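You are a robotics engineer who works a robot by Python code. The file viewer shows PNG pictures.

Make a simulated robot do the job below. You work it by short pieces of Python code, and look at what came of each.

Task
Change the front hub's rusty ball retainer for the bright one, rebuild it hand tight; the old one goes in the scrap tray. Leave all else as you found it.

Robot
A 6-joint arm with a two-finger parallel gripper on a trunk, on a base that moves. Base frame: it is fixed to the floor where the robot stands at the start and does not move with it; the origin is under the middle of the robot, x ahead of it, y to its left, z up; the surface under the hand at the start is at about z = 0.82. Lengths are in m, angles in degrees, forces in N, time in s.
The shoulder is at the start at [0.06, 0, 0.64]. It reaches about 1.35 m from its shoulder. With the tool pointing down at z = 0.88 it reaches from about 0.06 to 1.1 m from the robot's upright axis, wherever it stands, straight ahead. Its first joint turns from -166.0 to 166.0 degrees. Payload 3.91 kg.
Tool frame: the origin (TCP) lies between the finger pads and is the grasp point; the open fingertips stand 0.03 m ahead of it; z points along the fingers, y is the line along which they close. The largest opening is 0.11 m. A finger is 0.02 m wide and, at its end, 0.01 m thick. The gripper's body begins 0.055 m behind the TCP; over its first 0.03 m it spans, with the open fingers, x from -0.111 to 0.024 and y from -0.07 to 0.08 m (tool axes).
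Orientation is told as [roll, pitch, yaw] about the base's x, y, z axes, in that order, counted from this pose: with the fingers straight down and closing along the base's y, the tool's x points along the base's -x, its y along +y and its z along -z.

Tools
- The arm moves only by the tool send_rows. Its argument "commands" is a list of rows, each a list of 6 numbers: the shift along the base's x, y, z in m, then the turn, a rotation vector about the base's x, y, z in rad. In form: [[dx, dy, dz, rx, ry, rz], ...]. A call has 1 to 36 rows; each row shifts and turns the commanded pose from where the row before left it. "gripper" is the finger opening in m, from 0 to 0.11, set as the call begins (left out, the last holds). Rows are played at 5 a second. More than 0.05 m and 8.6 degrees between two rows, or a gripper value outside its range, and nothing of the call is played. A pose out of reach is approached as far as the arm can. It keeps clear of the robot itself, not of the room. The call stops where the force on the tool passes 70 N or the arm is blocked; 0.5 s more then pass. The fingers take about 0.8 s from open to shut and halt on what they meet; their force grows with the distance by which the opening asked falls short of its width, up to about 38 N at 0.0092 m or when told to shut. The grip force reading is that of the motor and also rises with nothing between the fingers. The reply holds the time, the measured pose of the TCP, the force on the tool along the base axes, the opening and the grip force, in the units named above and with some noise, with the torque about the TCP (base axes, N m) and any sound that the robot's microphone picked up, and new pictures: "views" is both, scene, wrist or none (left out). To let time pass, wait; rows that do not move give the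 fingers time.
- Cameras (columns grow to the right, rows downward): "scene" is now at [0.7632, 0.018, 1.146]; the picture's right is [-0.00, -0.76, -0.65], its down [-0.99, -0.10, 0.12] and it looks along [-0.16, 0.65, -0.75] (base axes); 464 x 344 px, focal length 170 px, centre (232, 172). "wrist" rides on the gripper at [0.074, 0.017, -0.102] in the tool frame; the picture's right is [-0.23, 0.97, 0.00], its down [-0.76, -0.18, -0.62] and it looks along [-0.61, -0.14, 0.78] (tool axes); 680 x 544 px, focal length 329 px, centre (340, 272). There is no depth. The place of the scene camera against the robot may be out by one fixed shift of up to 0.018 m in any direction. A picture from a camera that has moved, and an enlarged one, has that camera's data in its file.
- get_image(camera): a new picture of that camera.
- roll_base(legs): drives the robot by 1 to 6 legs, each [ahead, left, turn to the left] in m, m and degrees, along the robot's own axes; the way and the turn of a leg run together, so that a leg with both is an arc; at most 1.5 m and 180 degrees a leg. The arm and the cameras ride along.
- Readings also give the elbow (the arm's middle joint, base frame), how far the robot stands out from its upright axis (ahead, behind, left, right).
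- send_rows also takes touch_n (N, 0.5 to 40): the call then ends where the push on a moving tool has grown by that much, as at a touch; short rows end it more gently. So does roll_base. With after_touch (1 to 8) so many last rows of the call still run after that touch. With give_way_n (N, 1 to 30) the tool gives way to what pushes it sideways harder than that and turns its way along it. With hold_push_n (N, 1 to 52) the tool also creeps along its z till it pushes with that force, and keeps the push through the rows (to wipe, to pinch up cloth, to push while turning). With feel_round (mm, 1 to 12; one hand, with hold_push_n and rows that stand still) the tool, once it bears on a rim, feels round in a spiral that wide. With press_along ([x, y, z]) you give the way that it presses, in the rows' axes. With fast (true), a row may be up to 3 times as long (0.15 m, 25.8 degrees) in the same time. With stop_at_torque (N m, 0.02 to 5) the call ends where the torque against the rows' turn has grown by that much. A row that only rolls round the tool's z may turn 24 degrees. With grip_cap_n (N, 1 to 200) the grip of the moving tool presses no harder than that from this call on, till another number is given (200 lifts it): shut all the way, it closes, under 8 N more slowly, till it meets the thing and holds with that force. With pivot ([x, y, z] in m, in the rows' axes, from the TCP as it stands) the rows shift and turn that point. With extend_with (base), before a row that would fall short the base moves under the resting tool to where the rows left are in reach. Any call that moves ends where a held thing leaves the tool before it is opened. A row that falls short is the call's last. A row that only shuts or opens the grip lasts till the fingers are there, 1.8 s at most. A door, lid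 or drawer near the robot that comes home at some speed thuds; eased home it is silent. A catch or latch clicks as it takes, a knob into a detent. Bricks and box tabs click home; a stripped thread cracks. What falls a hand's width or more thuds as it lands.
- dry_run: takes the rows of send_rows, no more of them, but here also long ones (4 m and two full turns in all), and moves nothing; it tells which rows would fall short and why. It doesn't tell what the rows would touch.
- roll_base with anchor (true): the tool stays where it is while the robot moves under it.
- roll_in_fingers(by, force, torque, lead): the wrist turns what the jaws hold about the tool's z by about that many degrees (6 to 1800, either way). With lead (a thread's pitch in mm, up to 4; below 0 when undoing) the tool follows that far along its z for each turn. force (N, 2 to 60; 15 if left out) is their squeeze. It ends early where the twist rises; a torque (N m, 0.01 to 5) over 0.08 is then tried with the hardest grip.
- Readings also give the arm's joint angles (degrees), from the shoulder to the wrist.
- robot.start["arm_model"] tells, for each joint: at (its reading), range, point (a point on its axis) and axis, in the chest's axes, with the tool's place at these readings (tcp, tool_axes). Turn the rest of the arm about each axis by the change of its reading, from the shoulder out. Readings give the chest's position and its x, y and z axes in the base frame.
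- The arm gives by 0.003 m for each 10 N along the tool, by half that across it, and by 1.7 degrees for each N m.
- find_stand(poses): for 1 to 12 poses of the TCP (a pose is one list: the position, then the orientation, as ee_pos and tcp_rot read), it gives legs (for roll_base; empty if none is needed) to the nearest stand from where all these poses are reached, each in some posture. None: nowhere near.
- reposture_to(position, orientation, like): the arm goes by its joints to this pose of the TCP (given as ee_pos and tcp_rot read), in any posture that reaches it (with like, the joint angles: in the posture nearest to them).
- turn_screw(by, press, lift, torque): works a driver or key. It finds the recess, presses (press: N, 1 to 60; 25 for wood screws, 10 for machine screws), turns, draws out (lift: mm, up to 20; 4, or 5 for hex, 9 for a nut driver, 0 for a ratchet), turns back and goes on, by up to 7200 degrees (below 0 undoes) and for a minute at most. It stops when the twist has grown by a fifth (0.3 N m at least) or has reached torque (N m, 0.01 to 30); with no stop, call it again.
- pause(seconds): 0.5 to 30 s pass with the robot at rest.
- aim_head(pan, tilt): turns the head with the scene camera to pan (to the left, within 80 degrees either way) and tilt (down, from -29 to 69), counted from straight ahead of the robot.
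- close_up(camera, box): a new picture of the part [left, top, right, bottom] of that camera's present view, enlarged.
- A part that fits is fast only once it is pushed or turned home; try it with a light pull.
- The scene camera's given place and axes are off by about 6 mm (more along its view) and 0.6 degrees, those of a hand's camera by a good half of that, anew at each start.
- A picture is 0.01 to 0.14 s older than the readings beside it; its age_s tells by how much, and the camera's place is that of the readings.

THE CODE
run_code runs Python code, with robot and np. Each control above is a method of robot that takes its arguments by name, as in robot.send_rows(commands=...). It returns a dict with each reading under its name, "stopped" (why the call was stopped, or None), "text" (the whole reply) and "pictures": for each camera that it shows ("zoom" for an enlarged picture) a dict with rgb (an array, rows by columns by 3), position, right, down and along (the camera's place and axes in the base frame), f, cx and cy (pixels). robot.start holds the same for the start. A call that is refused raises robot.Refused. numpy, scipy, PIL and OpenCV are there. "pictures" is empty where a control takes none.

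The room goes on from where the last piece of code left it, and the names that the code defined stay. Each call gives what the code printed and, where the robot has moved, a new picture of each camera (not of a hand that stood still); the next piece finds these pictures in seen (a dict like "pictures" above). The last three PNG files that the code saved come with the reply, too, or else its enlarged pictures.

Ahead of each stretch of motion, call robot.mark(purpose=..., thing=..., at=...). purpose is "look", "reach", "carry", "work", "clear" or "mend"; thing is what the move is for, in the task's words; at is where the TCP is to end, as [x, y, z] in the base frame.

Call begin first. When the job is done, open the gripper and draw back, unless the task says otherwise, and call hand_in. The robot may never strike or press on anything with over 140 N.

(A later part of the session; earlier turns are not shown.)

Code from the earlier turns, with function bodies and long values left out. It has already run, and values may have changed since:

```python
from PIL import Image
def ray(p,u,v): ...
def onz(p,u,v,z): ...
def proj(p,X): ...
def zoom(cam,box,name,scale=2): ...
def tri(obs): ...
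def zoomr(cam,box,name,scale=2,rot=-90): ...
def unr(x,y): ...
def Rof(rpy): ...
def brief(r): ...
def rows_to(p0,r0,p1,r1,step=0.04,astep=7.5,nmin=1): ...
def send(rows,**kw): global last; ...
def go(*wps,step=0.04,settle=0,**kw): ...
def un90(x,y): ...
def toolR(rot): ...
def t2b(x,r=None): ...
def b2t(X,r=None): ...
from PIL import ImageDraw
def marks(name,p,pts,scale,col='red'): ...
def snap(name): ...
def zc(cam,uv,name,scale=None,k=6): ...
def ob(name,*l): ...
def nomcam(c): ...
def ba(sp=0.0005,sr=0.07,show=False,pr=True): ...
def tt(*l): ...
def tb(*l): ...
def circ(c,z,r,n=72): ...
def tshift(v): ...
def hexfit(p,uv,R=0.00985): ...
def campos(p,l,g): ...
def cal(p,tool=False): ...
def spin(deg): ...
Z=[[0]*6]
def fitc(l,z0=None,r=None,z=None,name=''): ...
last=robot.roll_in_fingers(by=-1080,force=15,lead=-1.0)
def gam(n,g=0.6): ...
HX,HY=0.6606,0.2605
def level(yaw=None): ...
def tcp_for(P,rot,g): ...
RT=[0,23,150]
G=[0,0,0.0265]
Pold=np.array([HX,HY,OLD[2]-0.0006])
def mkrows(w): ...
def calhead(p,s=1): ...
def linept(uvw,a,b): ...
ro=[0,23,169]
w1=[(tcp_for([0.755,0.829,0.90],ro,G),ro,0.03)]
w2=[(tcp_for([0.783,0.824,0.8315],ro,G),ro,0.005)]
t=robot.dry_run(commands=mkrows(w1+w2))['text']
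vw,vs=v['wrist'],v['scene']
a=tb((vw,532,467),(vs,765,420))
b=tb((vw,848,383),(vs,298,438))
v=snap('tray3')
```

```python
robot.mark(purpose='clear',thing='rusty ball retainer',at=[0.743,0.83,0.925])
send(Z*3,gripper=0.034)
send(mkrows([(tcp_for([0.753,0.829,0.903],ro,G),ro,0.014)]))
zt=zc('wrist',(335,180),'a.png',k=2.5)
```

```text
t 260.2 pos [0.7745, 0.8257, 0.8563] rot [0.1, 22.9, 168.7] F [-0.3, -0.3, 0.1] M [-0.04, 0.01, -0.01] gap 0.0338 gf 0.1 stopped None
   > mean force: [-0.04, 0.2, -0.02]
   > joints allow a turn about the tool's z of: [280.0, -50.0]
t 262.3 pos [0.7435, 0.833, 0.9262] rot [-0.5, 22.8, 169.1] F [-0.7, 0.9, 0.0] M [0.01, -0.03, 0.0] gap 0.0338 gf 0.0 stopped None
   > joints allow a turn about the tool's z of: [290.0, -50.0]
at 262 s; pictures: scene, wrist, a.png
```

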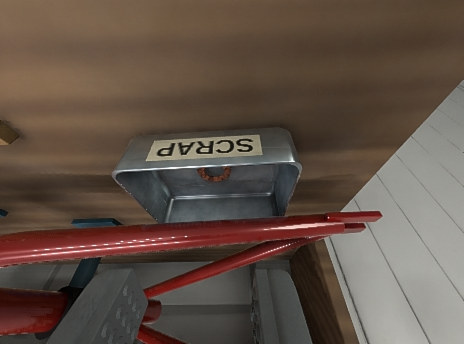

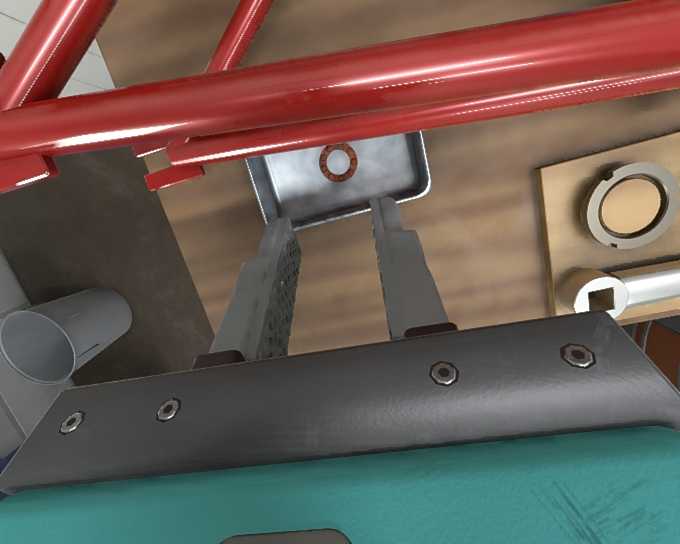

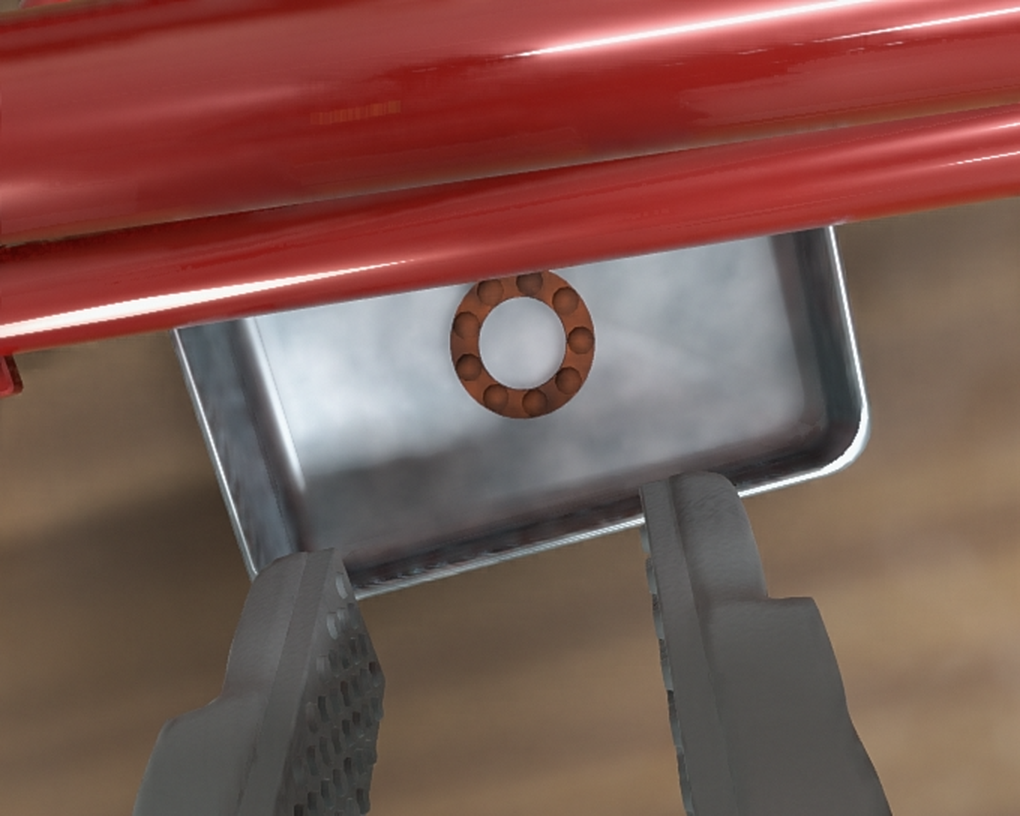

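```python
G2=[0,0,0.0268]
Pnew=np.array([0.6230,-0.0611,0.8375])
robot.mark(purpose='reach',thing='bright ball retainer',at=[float(x) for x in tcp_for(Pnew,RT,G2)])
w=[([0.68,0.72,1.04],[0,23,167],0.046),([0.625,0.15,1.055],[0,23,152],0.047),(tcp_for(Pnew+[0,0,0.08],RT,G2),RT,0.045),(tcp_for(Pnew+[0,0,0.018],RT,G2),RT,0.02)]
rows=mkrows(w);t=robot.dry_run(commands=rows)['text'];print(len(rows),t)
assert t.startswith('every')
send(rows+Z*2,gripper=0.038)
zs=zc('scene',(212,250),'b.png',k=2,scale=2.5)
zw=zc('wrist',(335,228),'a.png',k=4)
```

```text
31 every row is in reach
t 269.6 pos [0.6132, -0.0577, 0.8805] rot [0.4, 23.2, 150.4] F [0.0, -0.5, 0.0] M [0.0, 0.04, -0.01] gap 0.0376 gf 0.0 stopped None
   > mean force: [0.14, 0.0, -0.12]
   > joints allow a turn about the tool's z of: [310.0, -20.0]
at 270 s; pictures: scene, wrist, b.png, a.png
```

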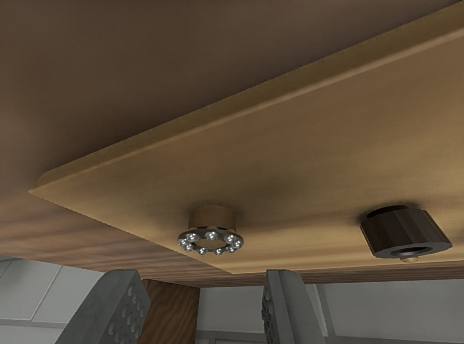

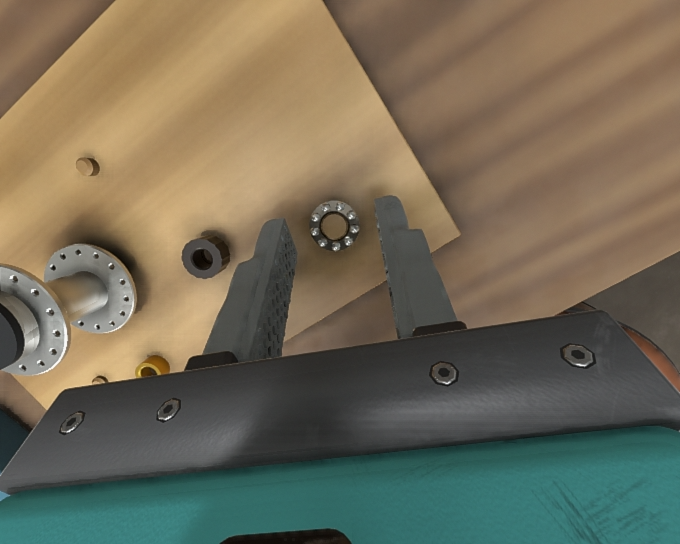

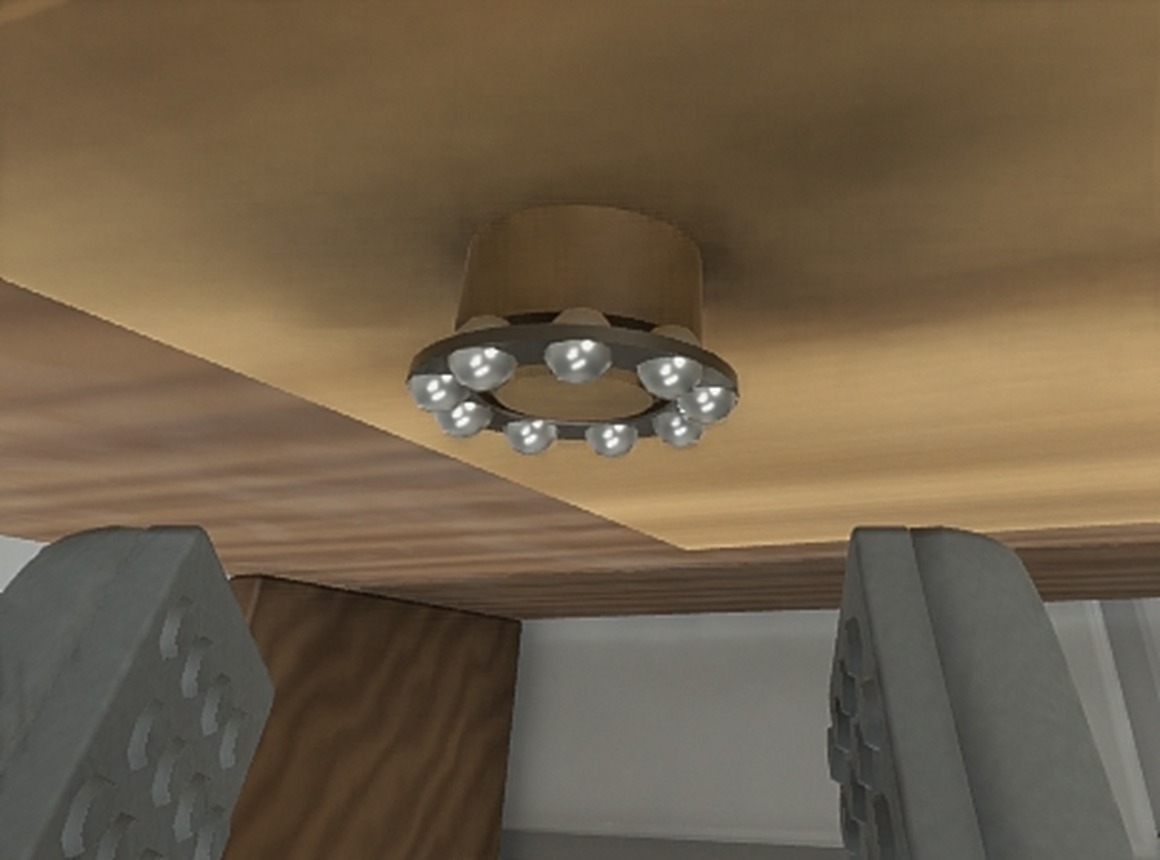

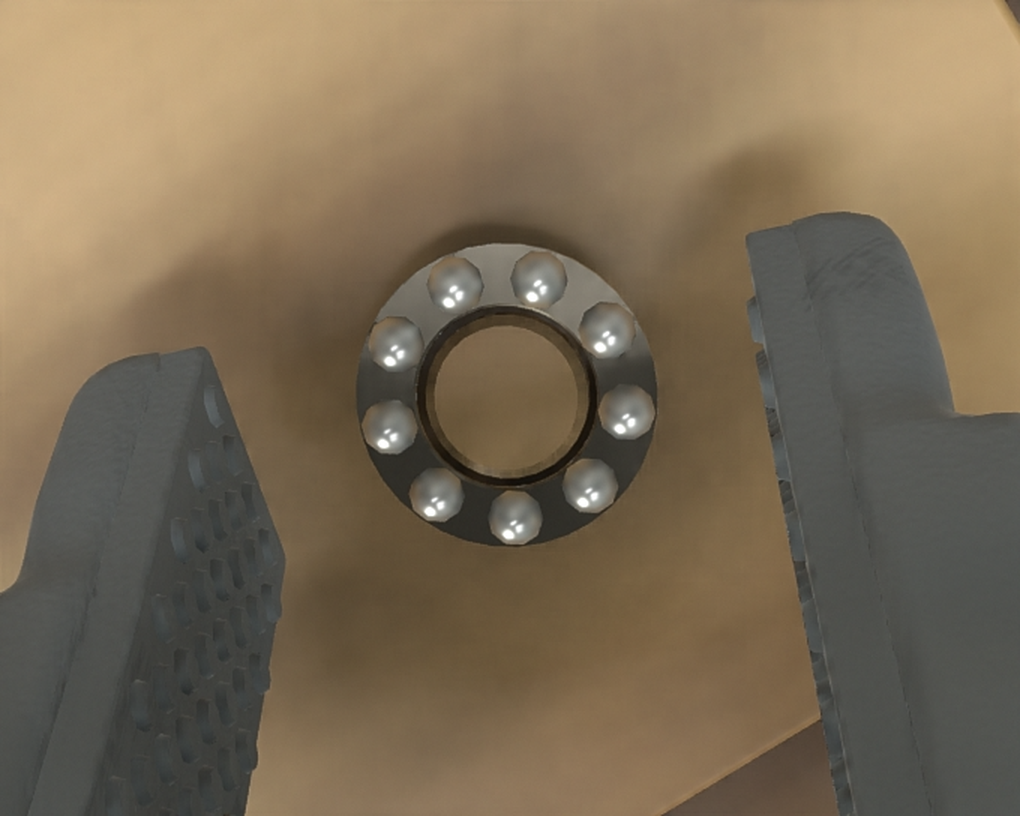

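```python
c=fitc([(zw,[(507,243),(357,395),(657,395),(510,546),(401,288),(613,288),(401,501),(613,501)]),(zs,[(530,340),(630,344),(570,440)])],z0=0.838,name='bright')
fitc([(zs,[(585,205),(500,222),(670,227),(468,255),(703,268)])],r=0.0103,z0=0.829,name='peg foot')
d=tcp_for(c-[0,0,0.0006],RT,G2)-last['ee_pos'];print(d)
assert np.abs(d[:2]).max()<0.004 and -0.022<d[2]<-0.014
wv=(Rof(RT)*Rof(last['tcp_rot']).inv()).as_rotvec()
send([list(d*[.5,.5,.28])+list(wv/2)]*2+[[0,0,d[2]*.26,0,0,0],[0,0,d[2]*.18,0,0,0]],gripper=0.034,touch_n=4)
assert not last['stopped']
send(Z*6,gripper=0,grip_cap_n=16)
zs=zc('scene',(212,270),'b.png',k=2,scale=2.5)
zw=zc('wrist',(335,228),'a.png',k=4)
```

```text
bright base [ 0.623  -0.0622  0.8394] r 0.0122 rel [ 0.0098 -0.0045 -0.0411] tool [-0.0063 -0.0013  0.0421] err 0.0002
peg foot base [ 0.6271 -0.065   0.8265] r 0.0103 rel [ 0.0139 -0.0073 -0.054 ] tool [-0.0068 -0.0009  0.0559] err 0.0003
[ 0.00077574  0.00075868 -0.01707388]
t 270.8 pos [0.6146, -0.0568, 0.8622] rot [0.0, 23.2, 149.6] F [0.4, 0.8, 0.3] M [0.0, 0.01, 0.0] gap 0.0339 gf 0.2 stopped None
   > joints allow a turn about the tool's z of: [310.0, -30.0]
t 272.7 pos [0.6132, -0.0557, 0.8638] rot [0.0, 23.1, 149.6] F [-0.2, 0.6, 0.7] M [0.02, -0.04, 0.02] gap 0.0232 gf 13.8 stopped None
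   > mean force: [-0.12, -0.06, 0.03]
   > joints allow a turn about the tool's z of: [310.0, -30.0]
at 273 s; pictures: scene, wrist, b.png, a.png
```

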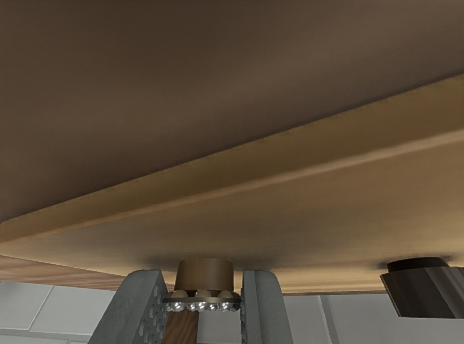

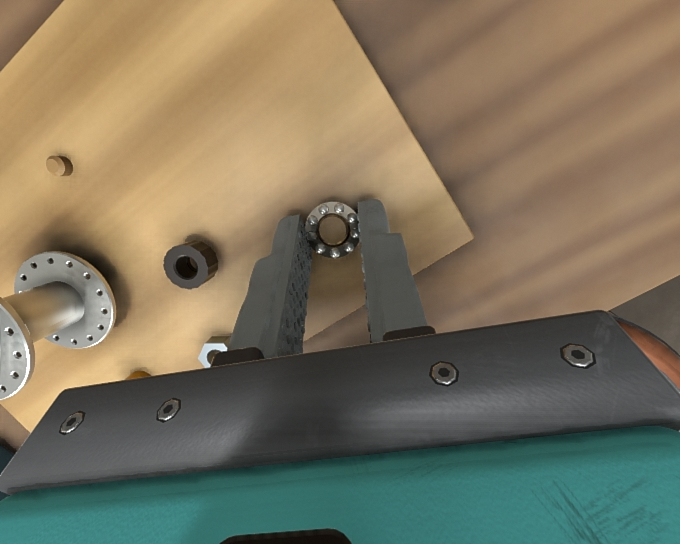

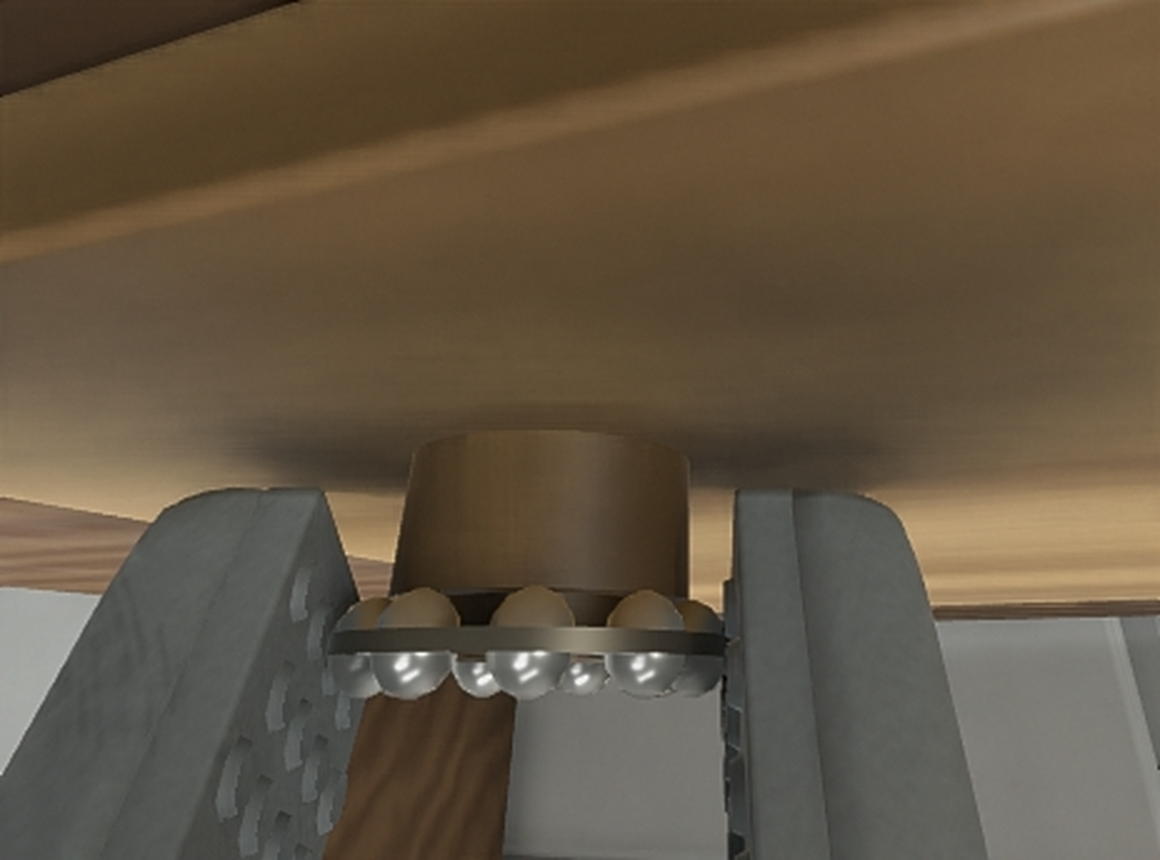

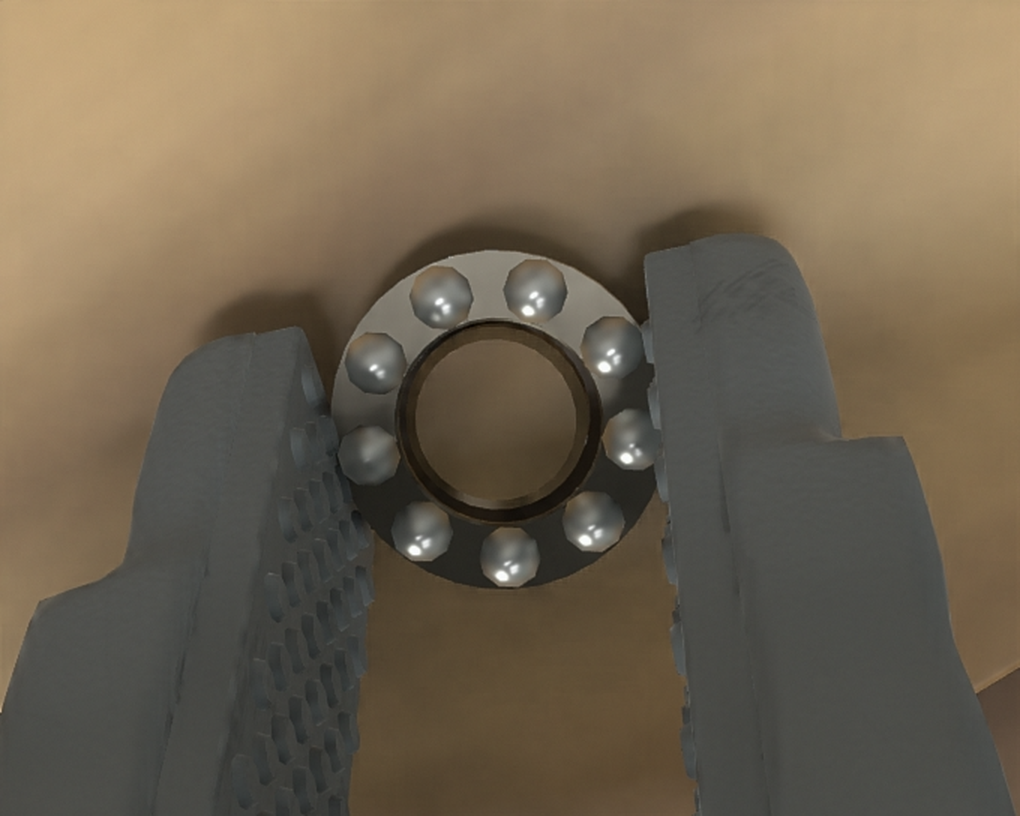

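```python
robot.mark(purpose='carry',thing='bright ball retainer',at=[float(x) for x in tcp_for(Pold,RT,G2)])
p=last['ee_pos'];G3=[0.0007,0,0.0268]
w=[([p[0],p[1],p[2]+0.025],last['tcp_rot'],0.009),([0.63,0.06,1.03],RT,0.04),(tcp_for([HX,HY,1.005],RT,G3),RT,0.04),(tcp_for([HX,HY,0.984],RT,G3),RT,0.008)]
send(mkrows(w)+Z*2)
zs=zc('scene',(212,270),'b.png',k=2,scale=2.5)
zw=zc('wrist',(335,228),'a.png',k=4)
```

```text
t 278.1 pos [0.6519, 0.2663, 1.0082] rot [-0.4, 23.0, 149.8] F [0.0, -0.4, 0.0] M [0.02, -0.02, 0.0] gap 0.0232 gf 14.1 stopped None
   > mean force: [-0.22, -0.17, 0.11]
   > joints allow a turn about the tool's z of: [280.0, -50.0]
at 278 s; pictures: scene, wrist, b.png, a.png
```

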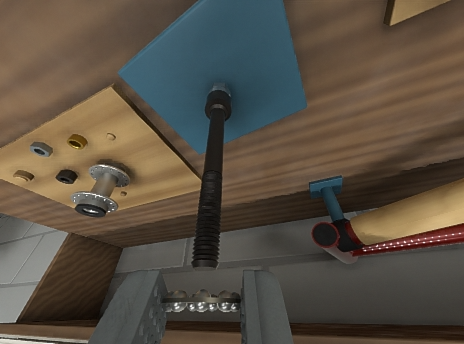

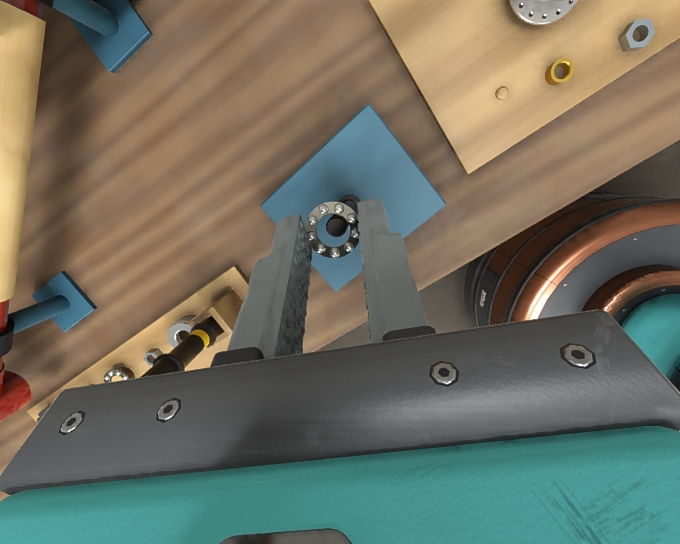

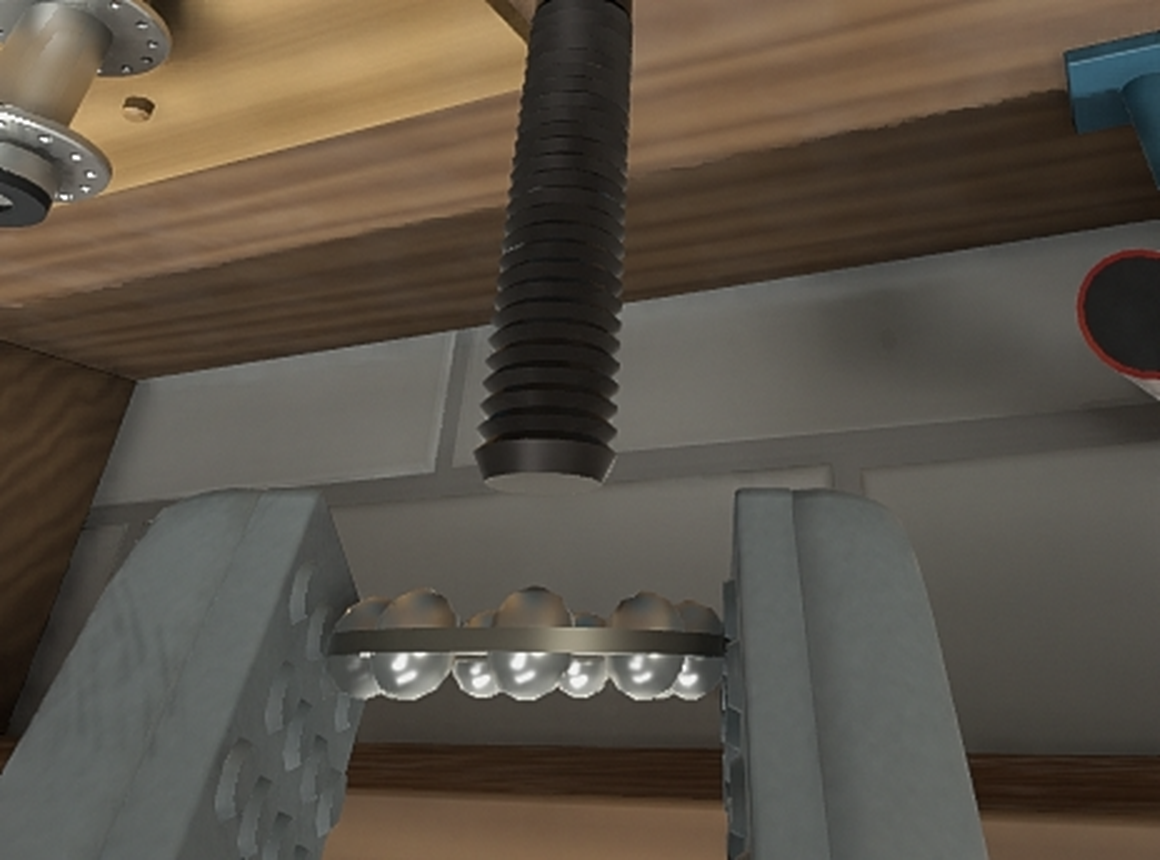

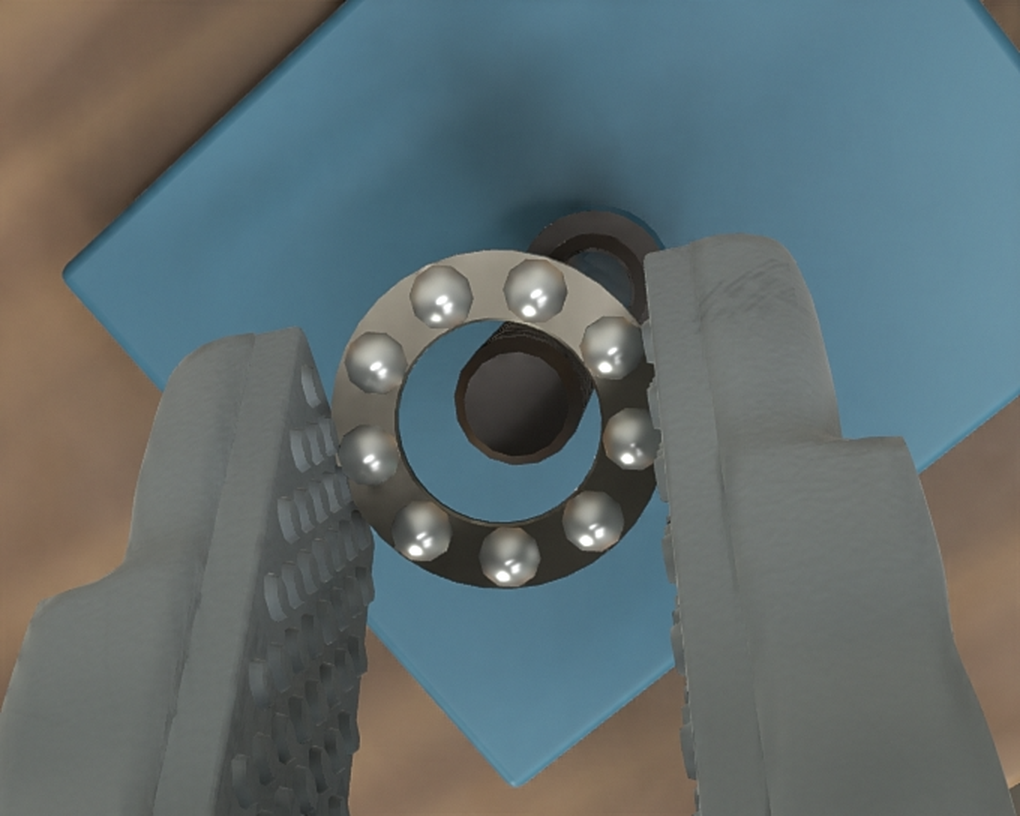

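```python
rg=tb((zw,499.5,420),(zs,528,651));ax=tb((zw,518,403),(zs,544,482));print(rg,ax)
RG=b2t(rg[0]);print('ring in tool',RG)
d=ax[0]-rg[0];print(d)
assert np.abs(d[:2]).max()<0.003
dz=d[2]-0.0968+0.008
n=20
send([[d[0],d[1],-0.002,0,0,0]]+[[0,0,(dz+0.002)/n,0,0,0]]*n+Z,touch_n=4)
zs=zc('scene',(212,270),'b.png',k=2,scale=2.5)
zw=zc('wrist',(335,228),'a.png',k=6);gam('a.png',0.7)
```

```text
(array([0.6616, 0.2606, 0.9843]), [0.0001, 0.0001]) (array([0.6614, 0.2606, 0.975 ]), [0.0002, 0.0002])
ring in tool [0.00101783 0.00023135 0.02639508]
[-0.0002  0.     -0.0093]
t 282.8 pos [0.6514, 0.2643, 0.9099] rot [-0.4, 23.1, 149.8] F [0.9, -0.6, -0.1] M [0.01, 0.0, -0.05] gap 0.0232 gf 13.8 stopped None
   > joints allow a turn about the tool's z of: [280.0, -60.0]
at 283 s; pictures: scene, wrist, b.png, a.png
```

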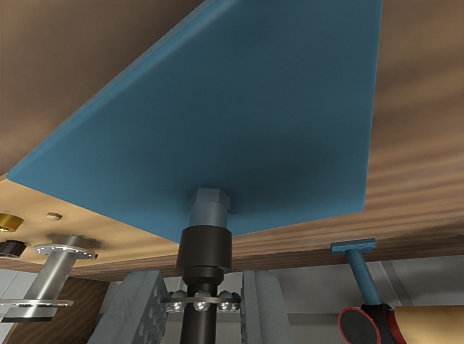

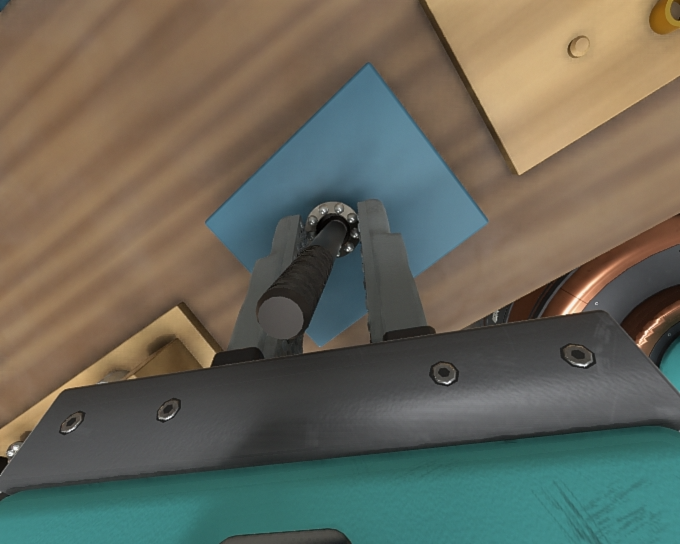

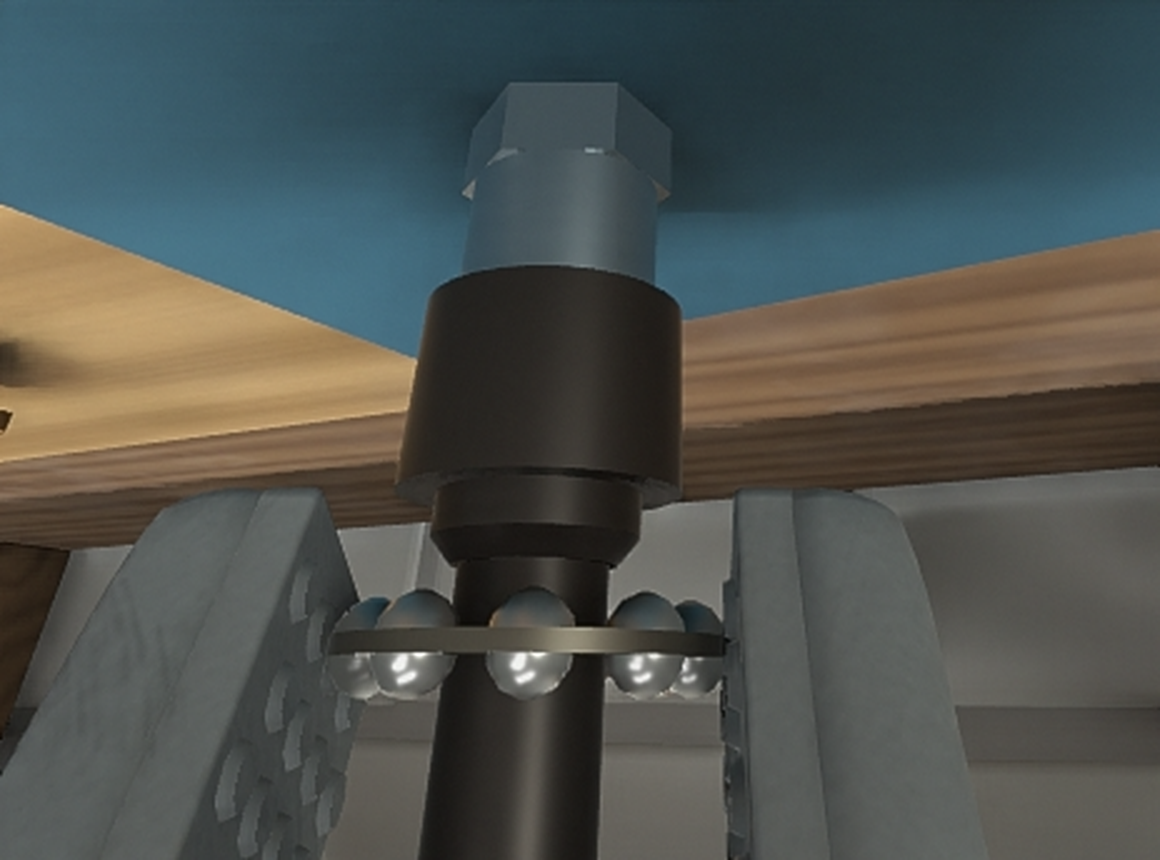

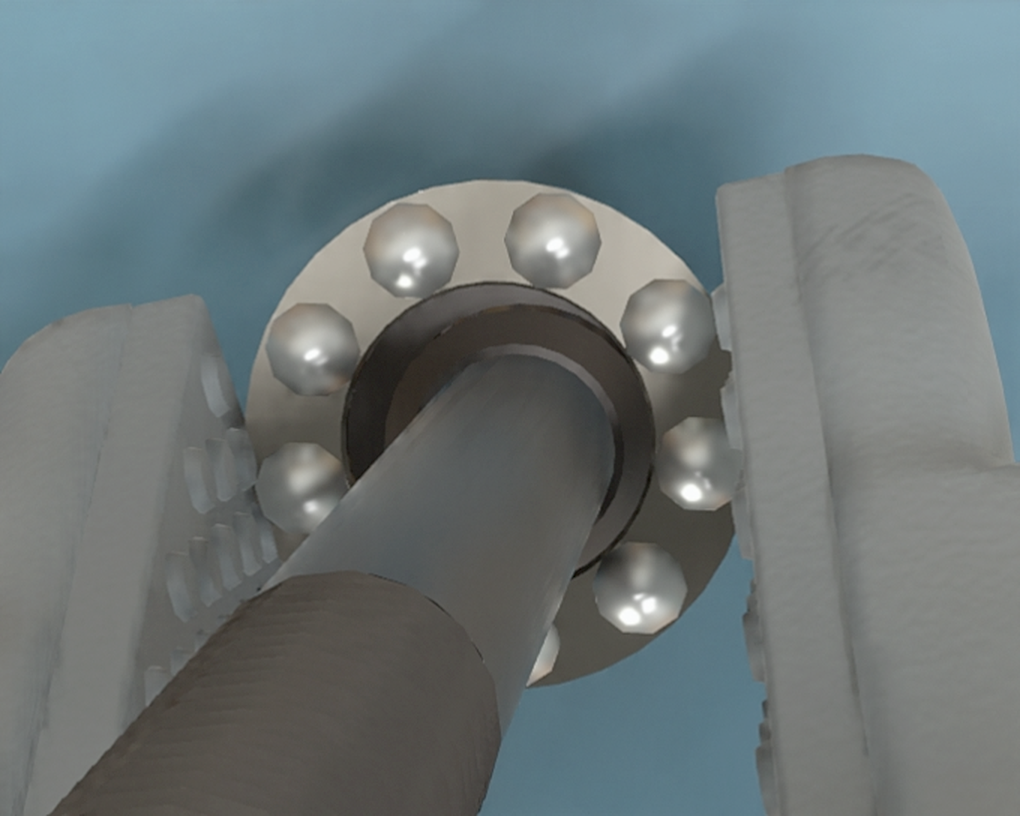

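```python
rg=t2b(RG)
c=fitc([(zw,[(520,305),(385,435),(425,340),(600,331),(470,314),(397,380)]),(zs,[(537,524),(470,523),(605,528)])],z0=rg[2]-0.006,name='nose')
d=c-rg;print(d)
assert np.abs(d[:2]).max()<0.0015
send([[d[0],d[1],-0.001,0,0,0]]+[[0,0,-0.001,0,0,0]]*10,touch_n=3)
zs=zc('scene',(212,270),'b.png',k=2,scale=2.5)
zw=zc('wrist',(335,228),'a.png',k=6);gam('a.png',0.7)
```

```text
nose base [0.6594 0.2592 0.8803] r 0.0073 rel [ 0.008  -0.0051 -0.0296] tool [-0.0029  0.0006  0.0309] err 0.0004
[-0.00175138  0.00065949 -0.00568423]
Traceback (most recent call last):
  File "code53", line 5, in <module>
    assert np.abs(d[:2]).max()<0.0015
           ^^^^^^^^^^^^^^^^^^^^^^^^^^
AssertionError
at 283 s; pictures: none, as the robot has not moved
```

```python
q=cal(zs);o,d1=ray(q,431,530);_,d2=ray(q,640,536);dist=np.linalg.norm(rg-[0,0,0.006]-o);print('nose r',dist*np.sin(np.arccos(d1@d2)/2))
zw5=zc('wrist',(310,270),'c.png',k=3)
for r_ in (0.0068,0.007):
    c=fitc([(zw,[(520,305),(385,435),(425,340),(600,331),(470,314),(397,380)]),(zs,[(537,524),(470,523),(605,528)])],z0=rg[2]-0.006,r=r_,name='nose');print(c-rg)
im=Image.open('a.png');dr=ImageDraw.Draw(im)
for z_,r_,col in((0.8802,0.0069,'lime'),(0.8822,0.0052,'yellow'),(rg[2],0.0075,'red'),(rg[2],0.0123,'red')):
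    for u,v_ in proj(cal(zw),circ(rg,z_,r_,40)): dr.ellipse([u-1,v_-1,u+1,v_+1],fill=col)
im.crop((230,150,770,700)).resize((1080,1100),Image.LANCZOS).save('a2.png')
im=Image.open('c.png');dr=ImageDraw.Draw(im)
for u,v_ in proj(cal(zw5),circ(rg,0.9755,0.0039,24)): dr.ellipse([u-1,v_-1,u+1,v_+1],fill='lime')
im.save('c.png')
```

```text
nose r 0.006890108175402697
nose base [0.6599 0.2591 0.8802] r 0.0068 rel [ 0.0085 -0.0052 -0.0297] tool [-0.0024  0.0004  0.0313] err 0.0006
[-0.00118628  0.00048881 -0.00582612]
nose base [0.6597 0.2591 0.8802] r 0.007 rel [ 0.0083 -0.0052 -0.0297] tool [-0.0026  0.0005  0.0311] err 0.0005
[-0.00140899  0.00055609 -0.00576999]
at 283 s; pictures: a2.png, c.png
```

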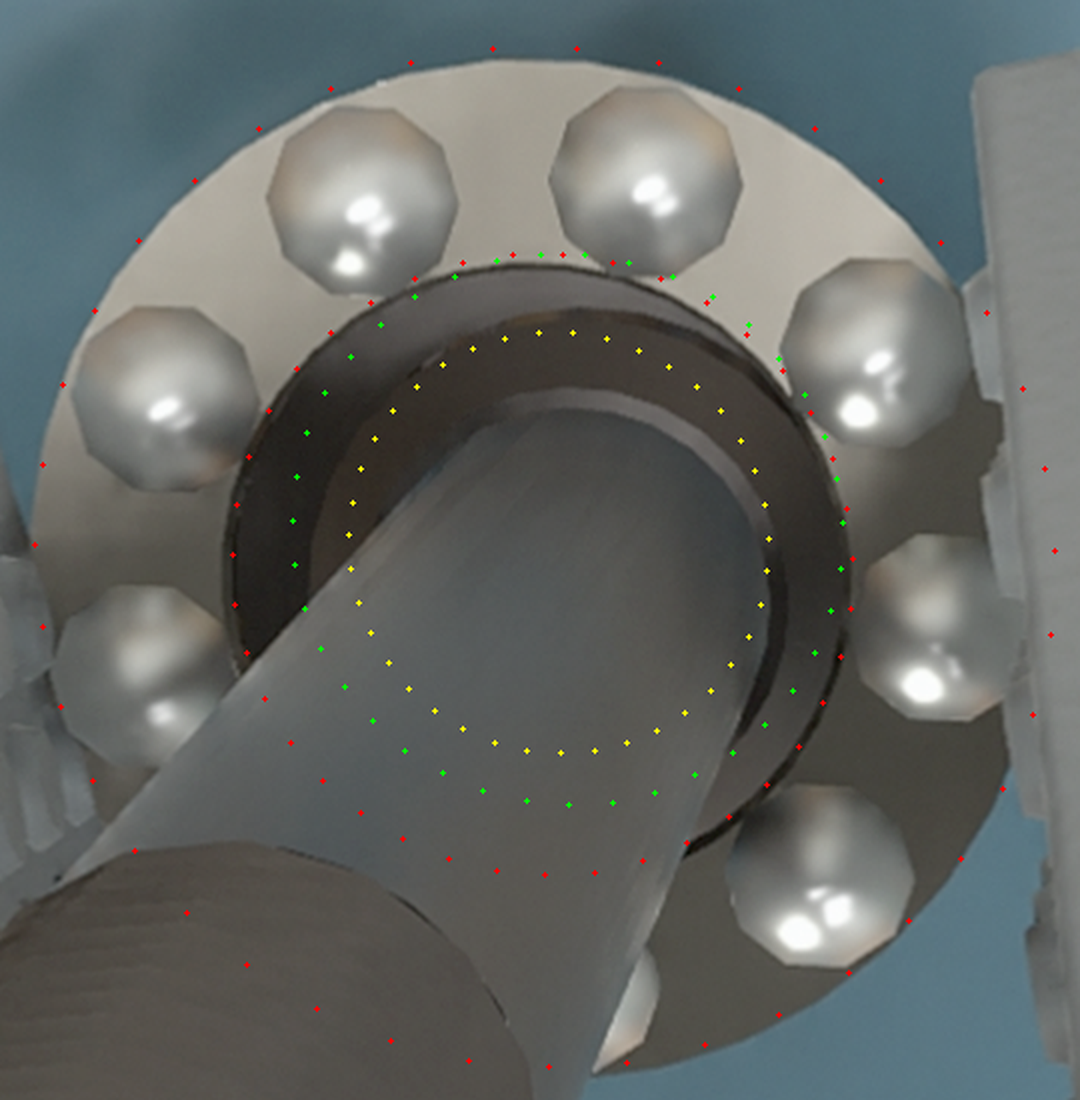

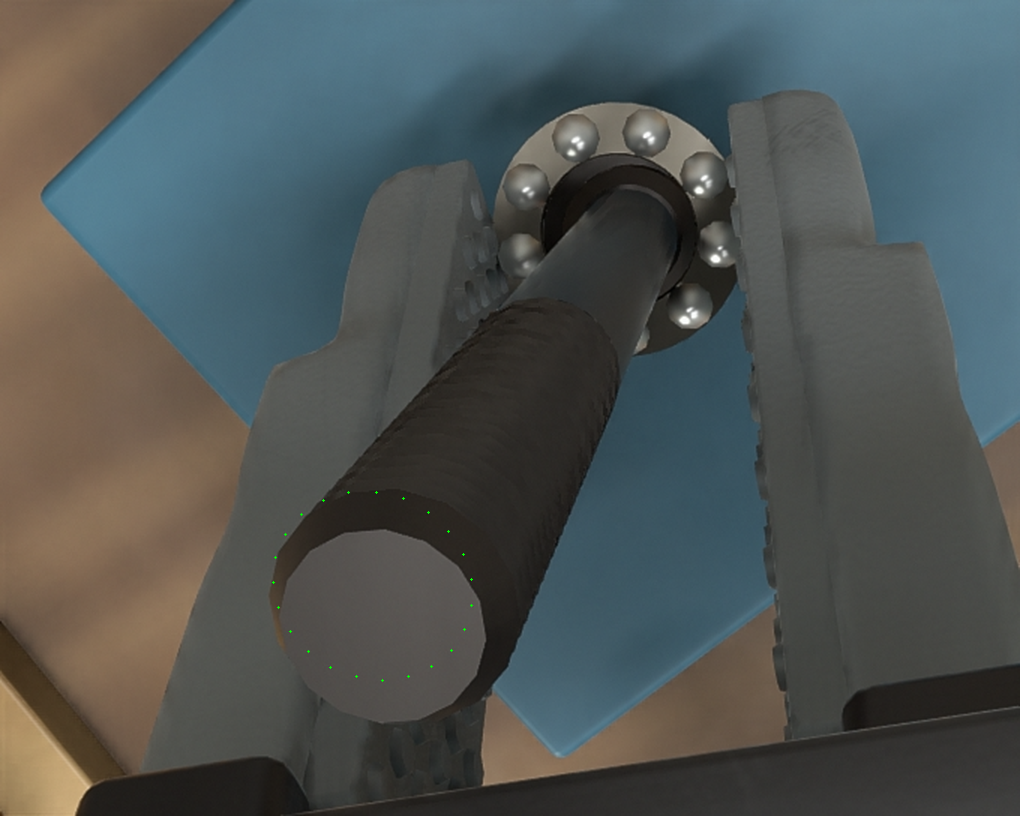

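```python
send([[-0.001,0.0005,-0.0008,0,0,0]]+[[0,0,-0.001,0,0,0]]*10,touch_n=3)
zs=zc('scene',(212,270),'b.png',k=2,scale=2.5)
zw=zc('wrist',(335,228),'a.png',k=6);gam('a.png',0.7)
```

```text
t 285.0 pos [0.6512, 0.2647, 0.9039] rot [-0.2, 23.2, 149.9] F [-0.7, 0.3, 1.1] M [0.0, -0.06, 0.01] gap 0.0232 gf 14.3 stopped stopped in row 9: the force on the tool changed by as much as was asked; the commanded pose now lies on the row's line, as far along as the tool got
   > joints allow a turn about the tool's z of: [280.0, -60.0]
   > stopped in row 9: the force on the tool changed by as much as was asked; the commanded pose now lies on the row's line, as far along as the tool got
at 285 s; pictures: scene, wrist, b.png, a.png
```

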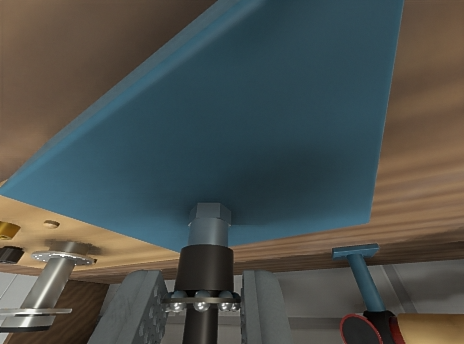

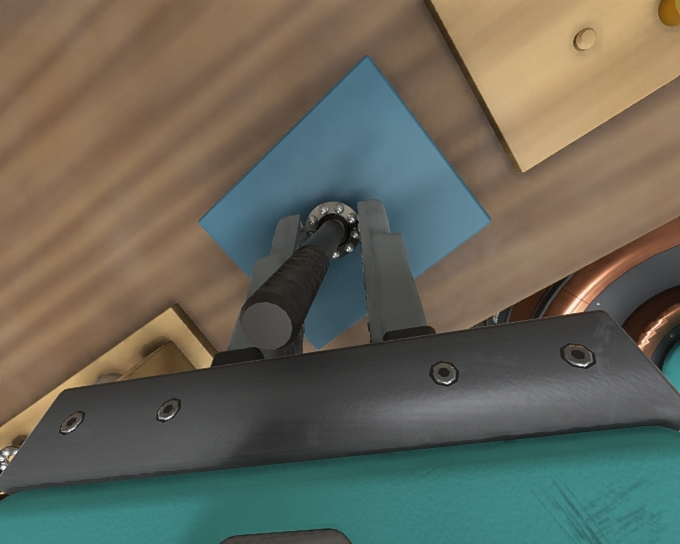

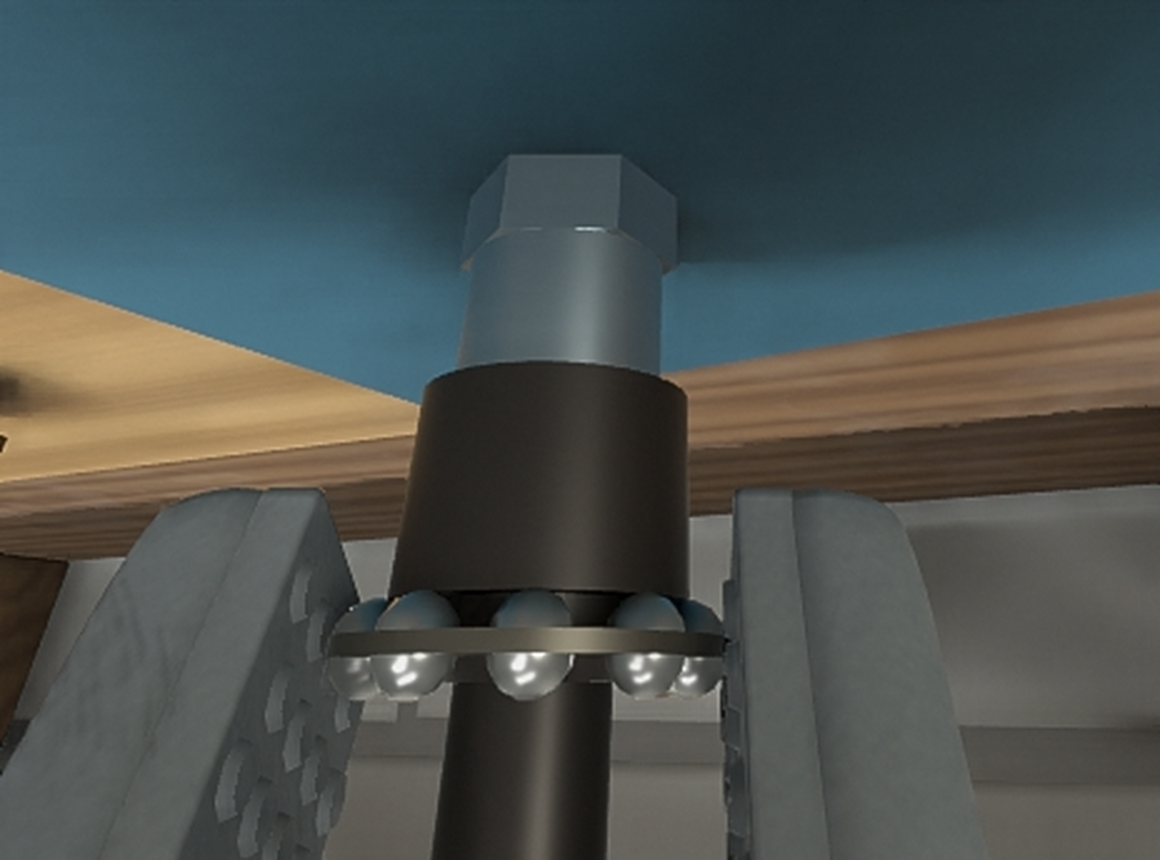

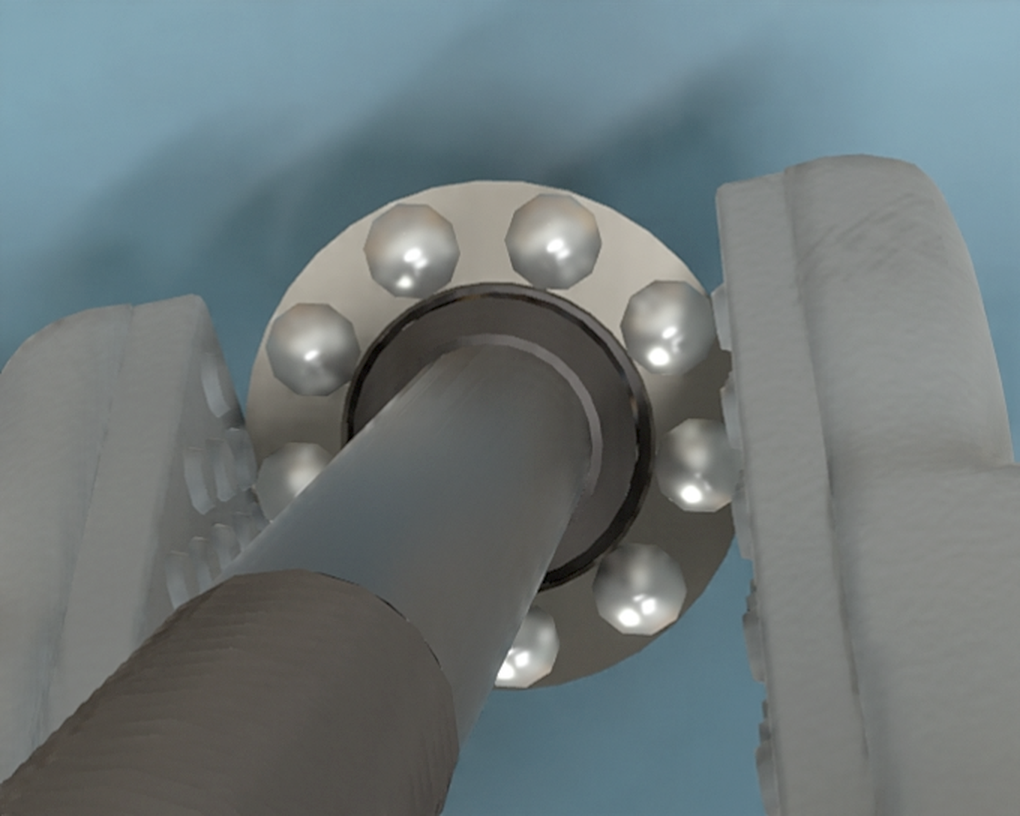

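```python
robot.mark(purpose='clear',thing='bright ball retainer',at=[0.651,0.265,1.025])
send(Z*2,gripper=0.044)
zs=zc('scene',(212,270),'c.png',k=2,scale=2.5)
robot.mark(purpose='reach',thing='front hub shell',at=[0.6848,0.0612,0.9153])
p=last['ee_pos']
w=[([p[0],p[1],1.025],last['tcp_rot'],0.024),([0.678,0.10,1.01],[0,5,130],0.035),([0.6848,0.0612,0.96],[0,0,125],0.03),([0.6848,0.0612,0.9165],[0,0,125],0.013)]
send(mkrows(w)+Z*2)
zs=zc('scene',(232,250),'b.png',k=1.4,scale=2.5)
zw=zc('wrist',(335,200),'a.png',k=3)
```

```text
t 285.7 pos [0.6508, 0.2643, 0.9037] rot [-0.2, 23.2, 150.0] F [-0.4, 0.1, 0.0] M [0.0, 0.0, 0.0] gap 0.0444 gf 0.0 stopped None
   > mean force: [-0.04, -0.26, 0.25]
   > joints allow a turn about the tool's z of: [280.0, -60.0]
t 290.8 pos [0.6835, 0.0619, 0.9177] rot [-0.1, -0.1, 125.2] F [-0.4, 1.1, 0.2] M [0.01, 0.0, -0.01] gap 0.0444 gf 0.0 stopped None
   > mean force: [0.36, 0.24, -0.21]
   > joints allow a turn about the tool's z of: [290.0, -50.0]
at 291 s; pictures: scene, wrist, c.png, b.png, a.png
```

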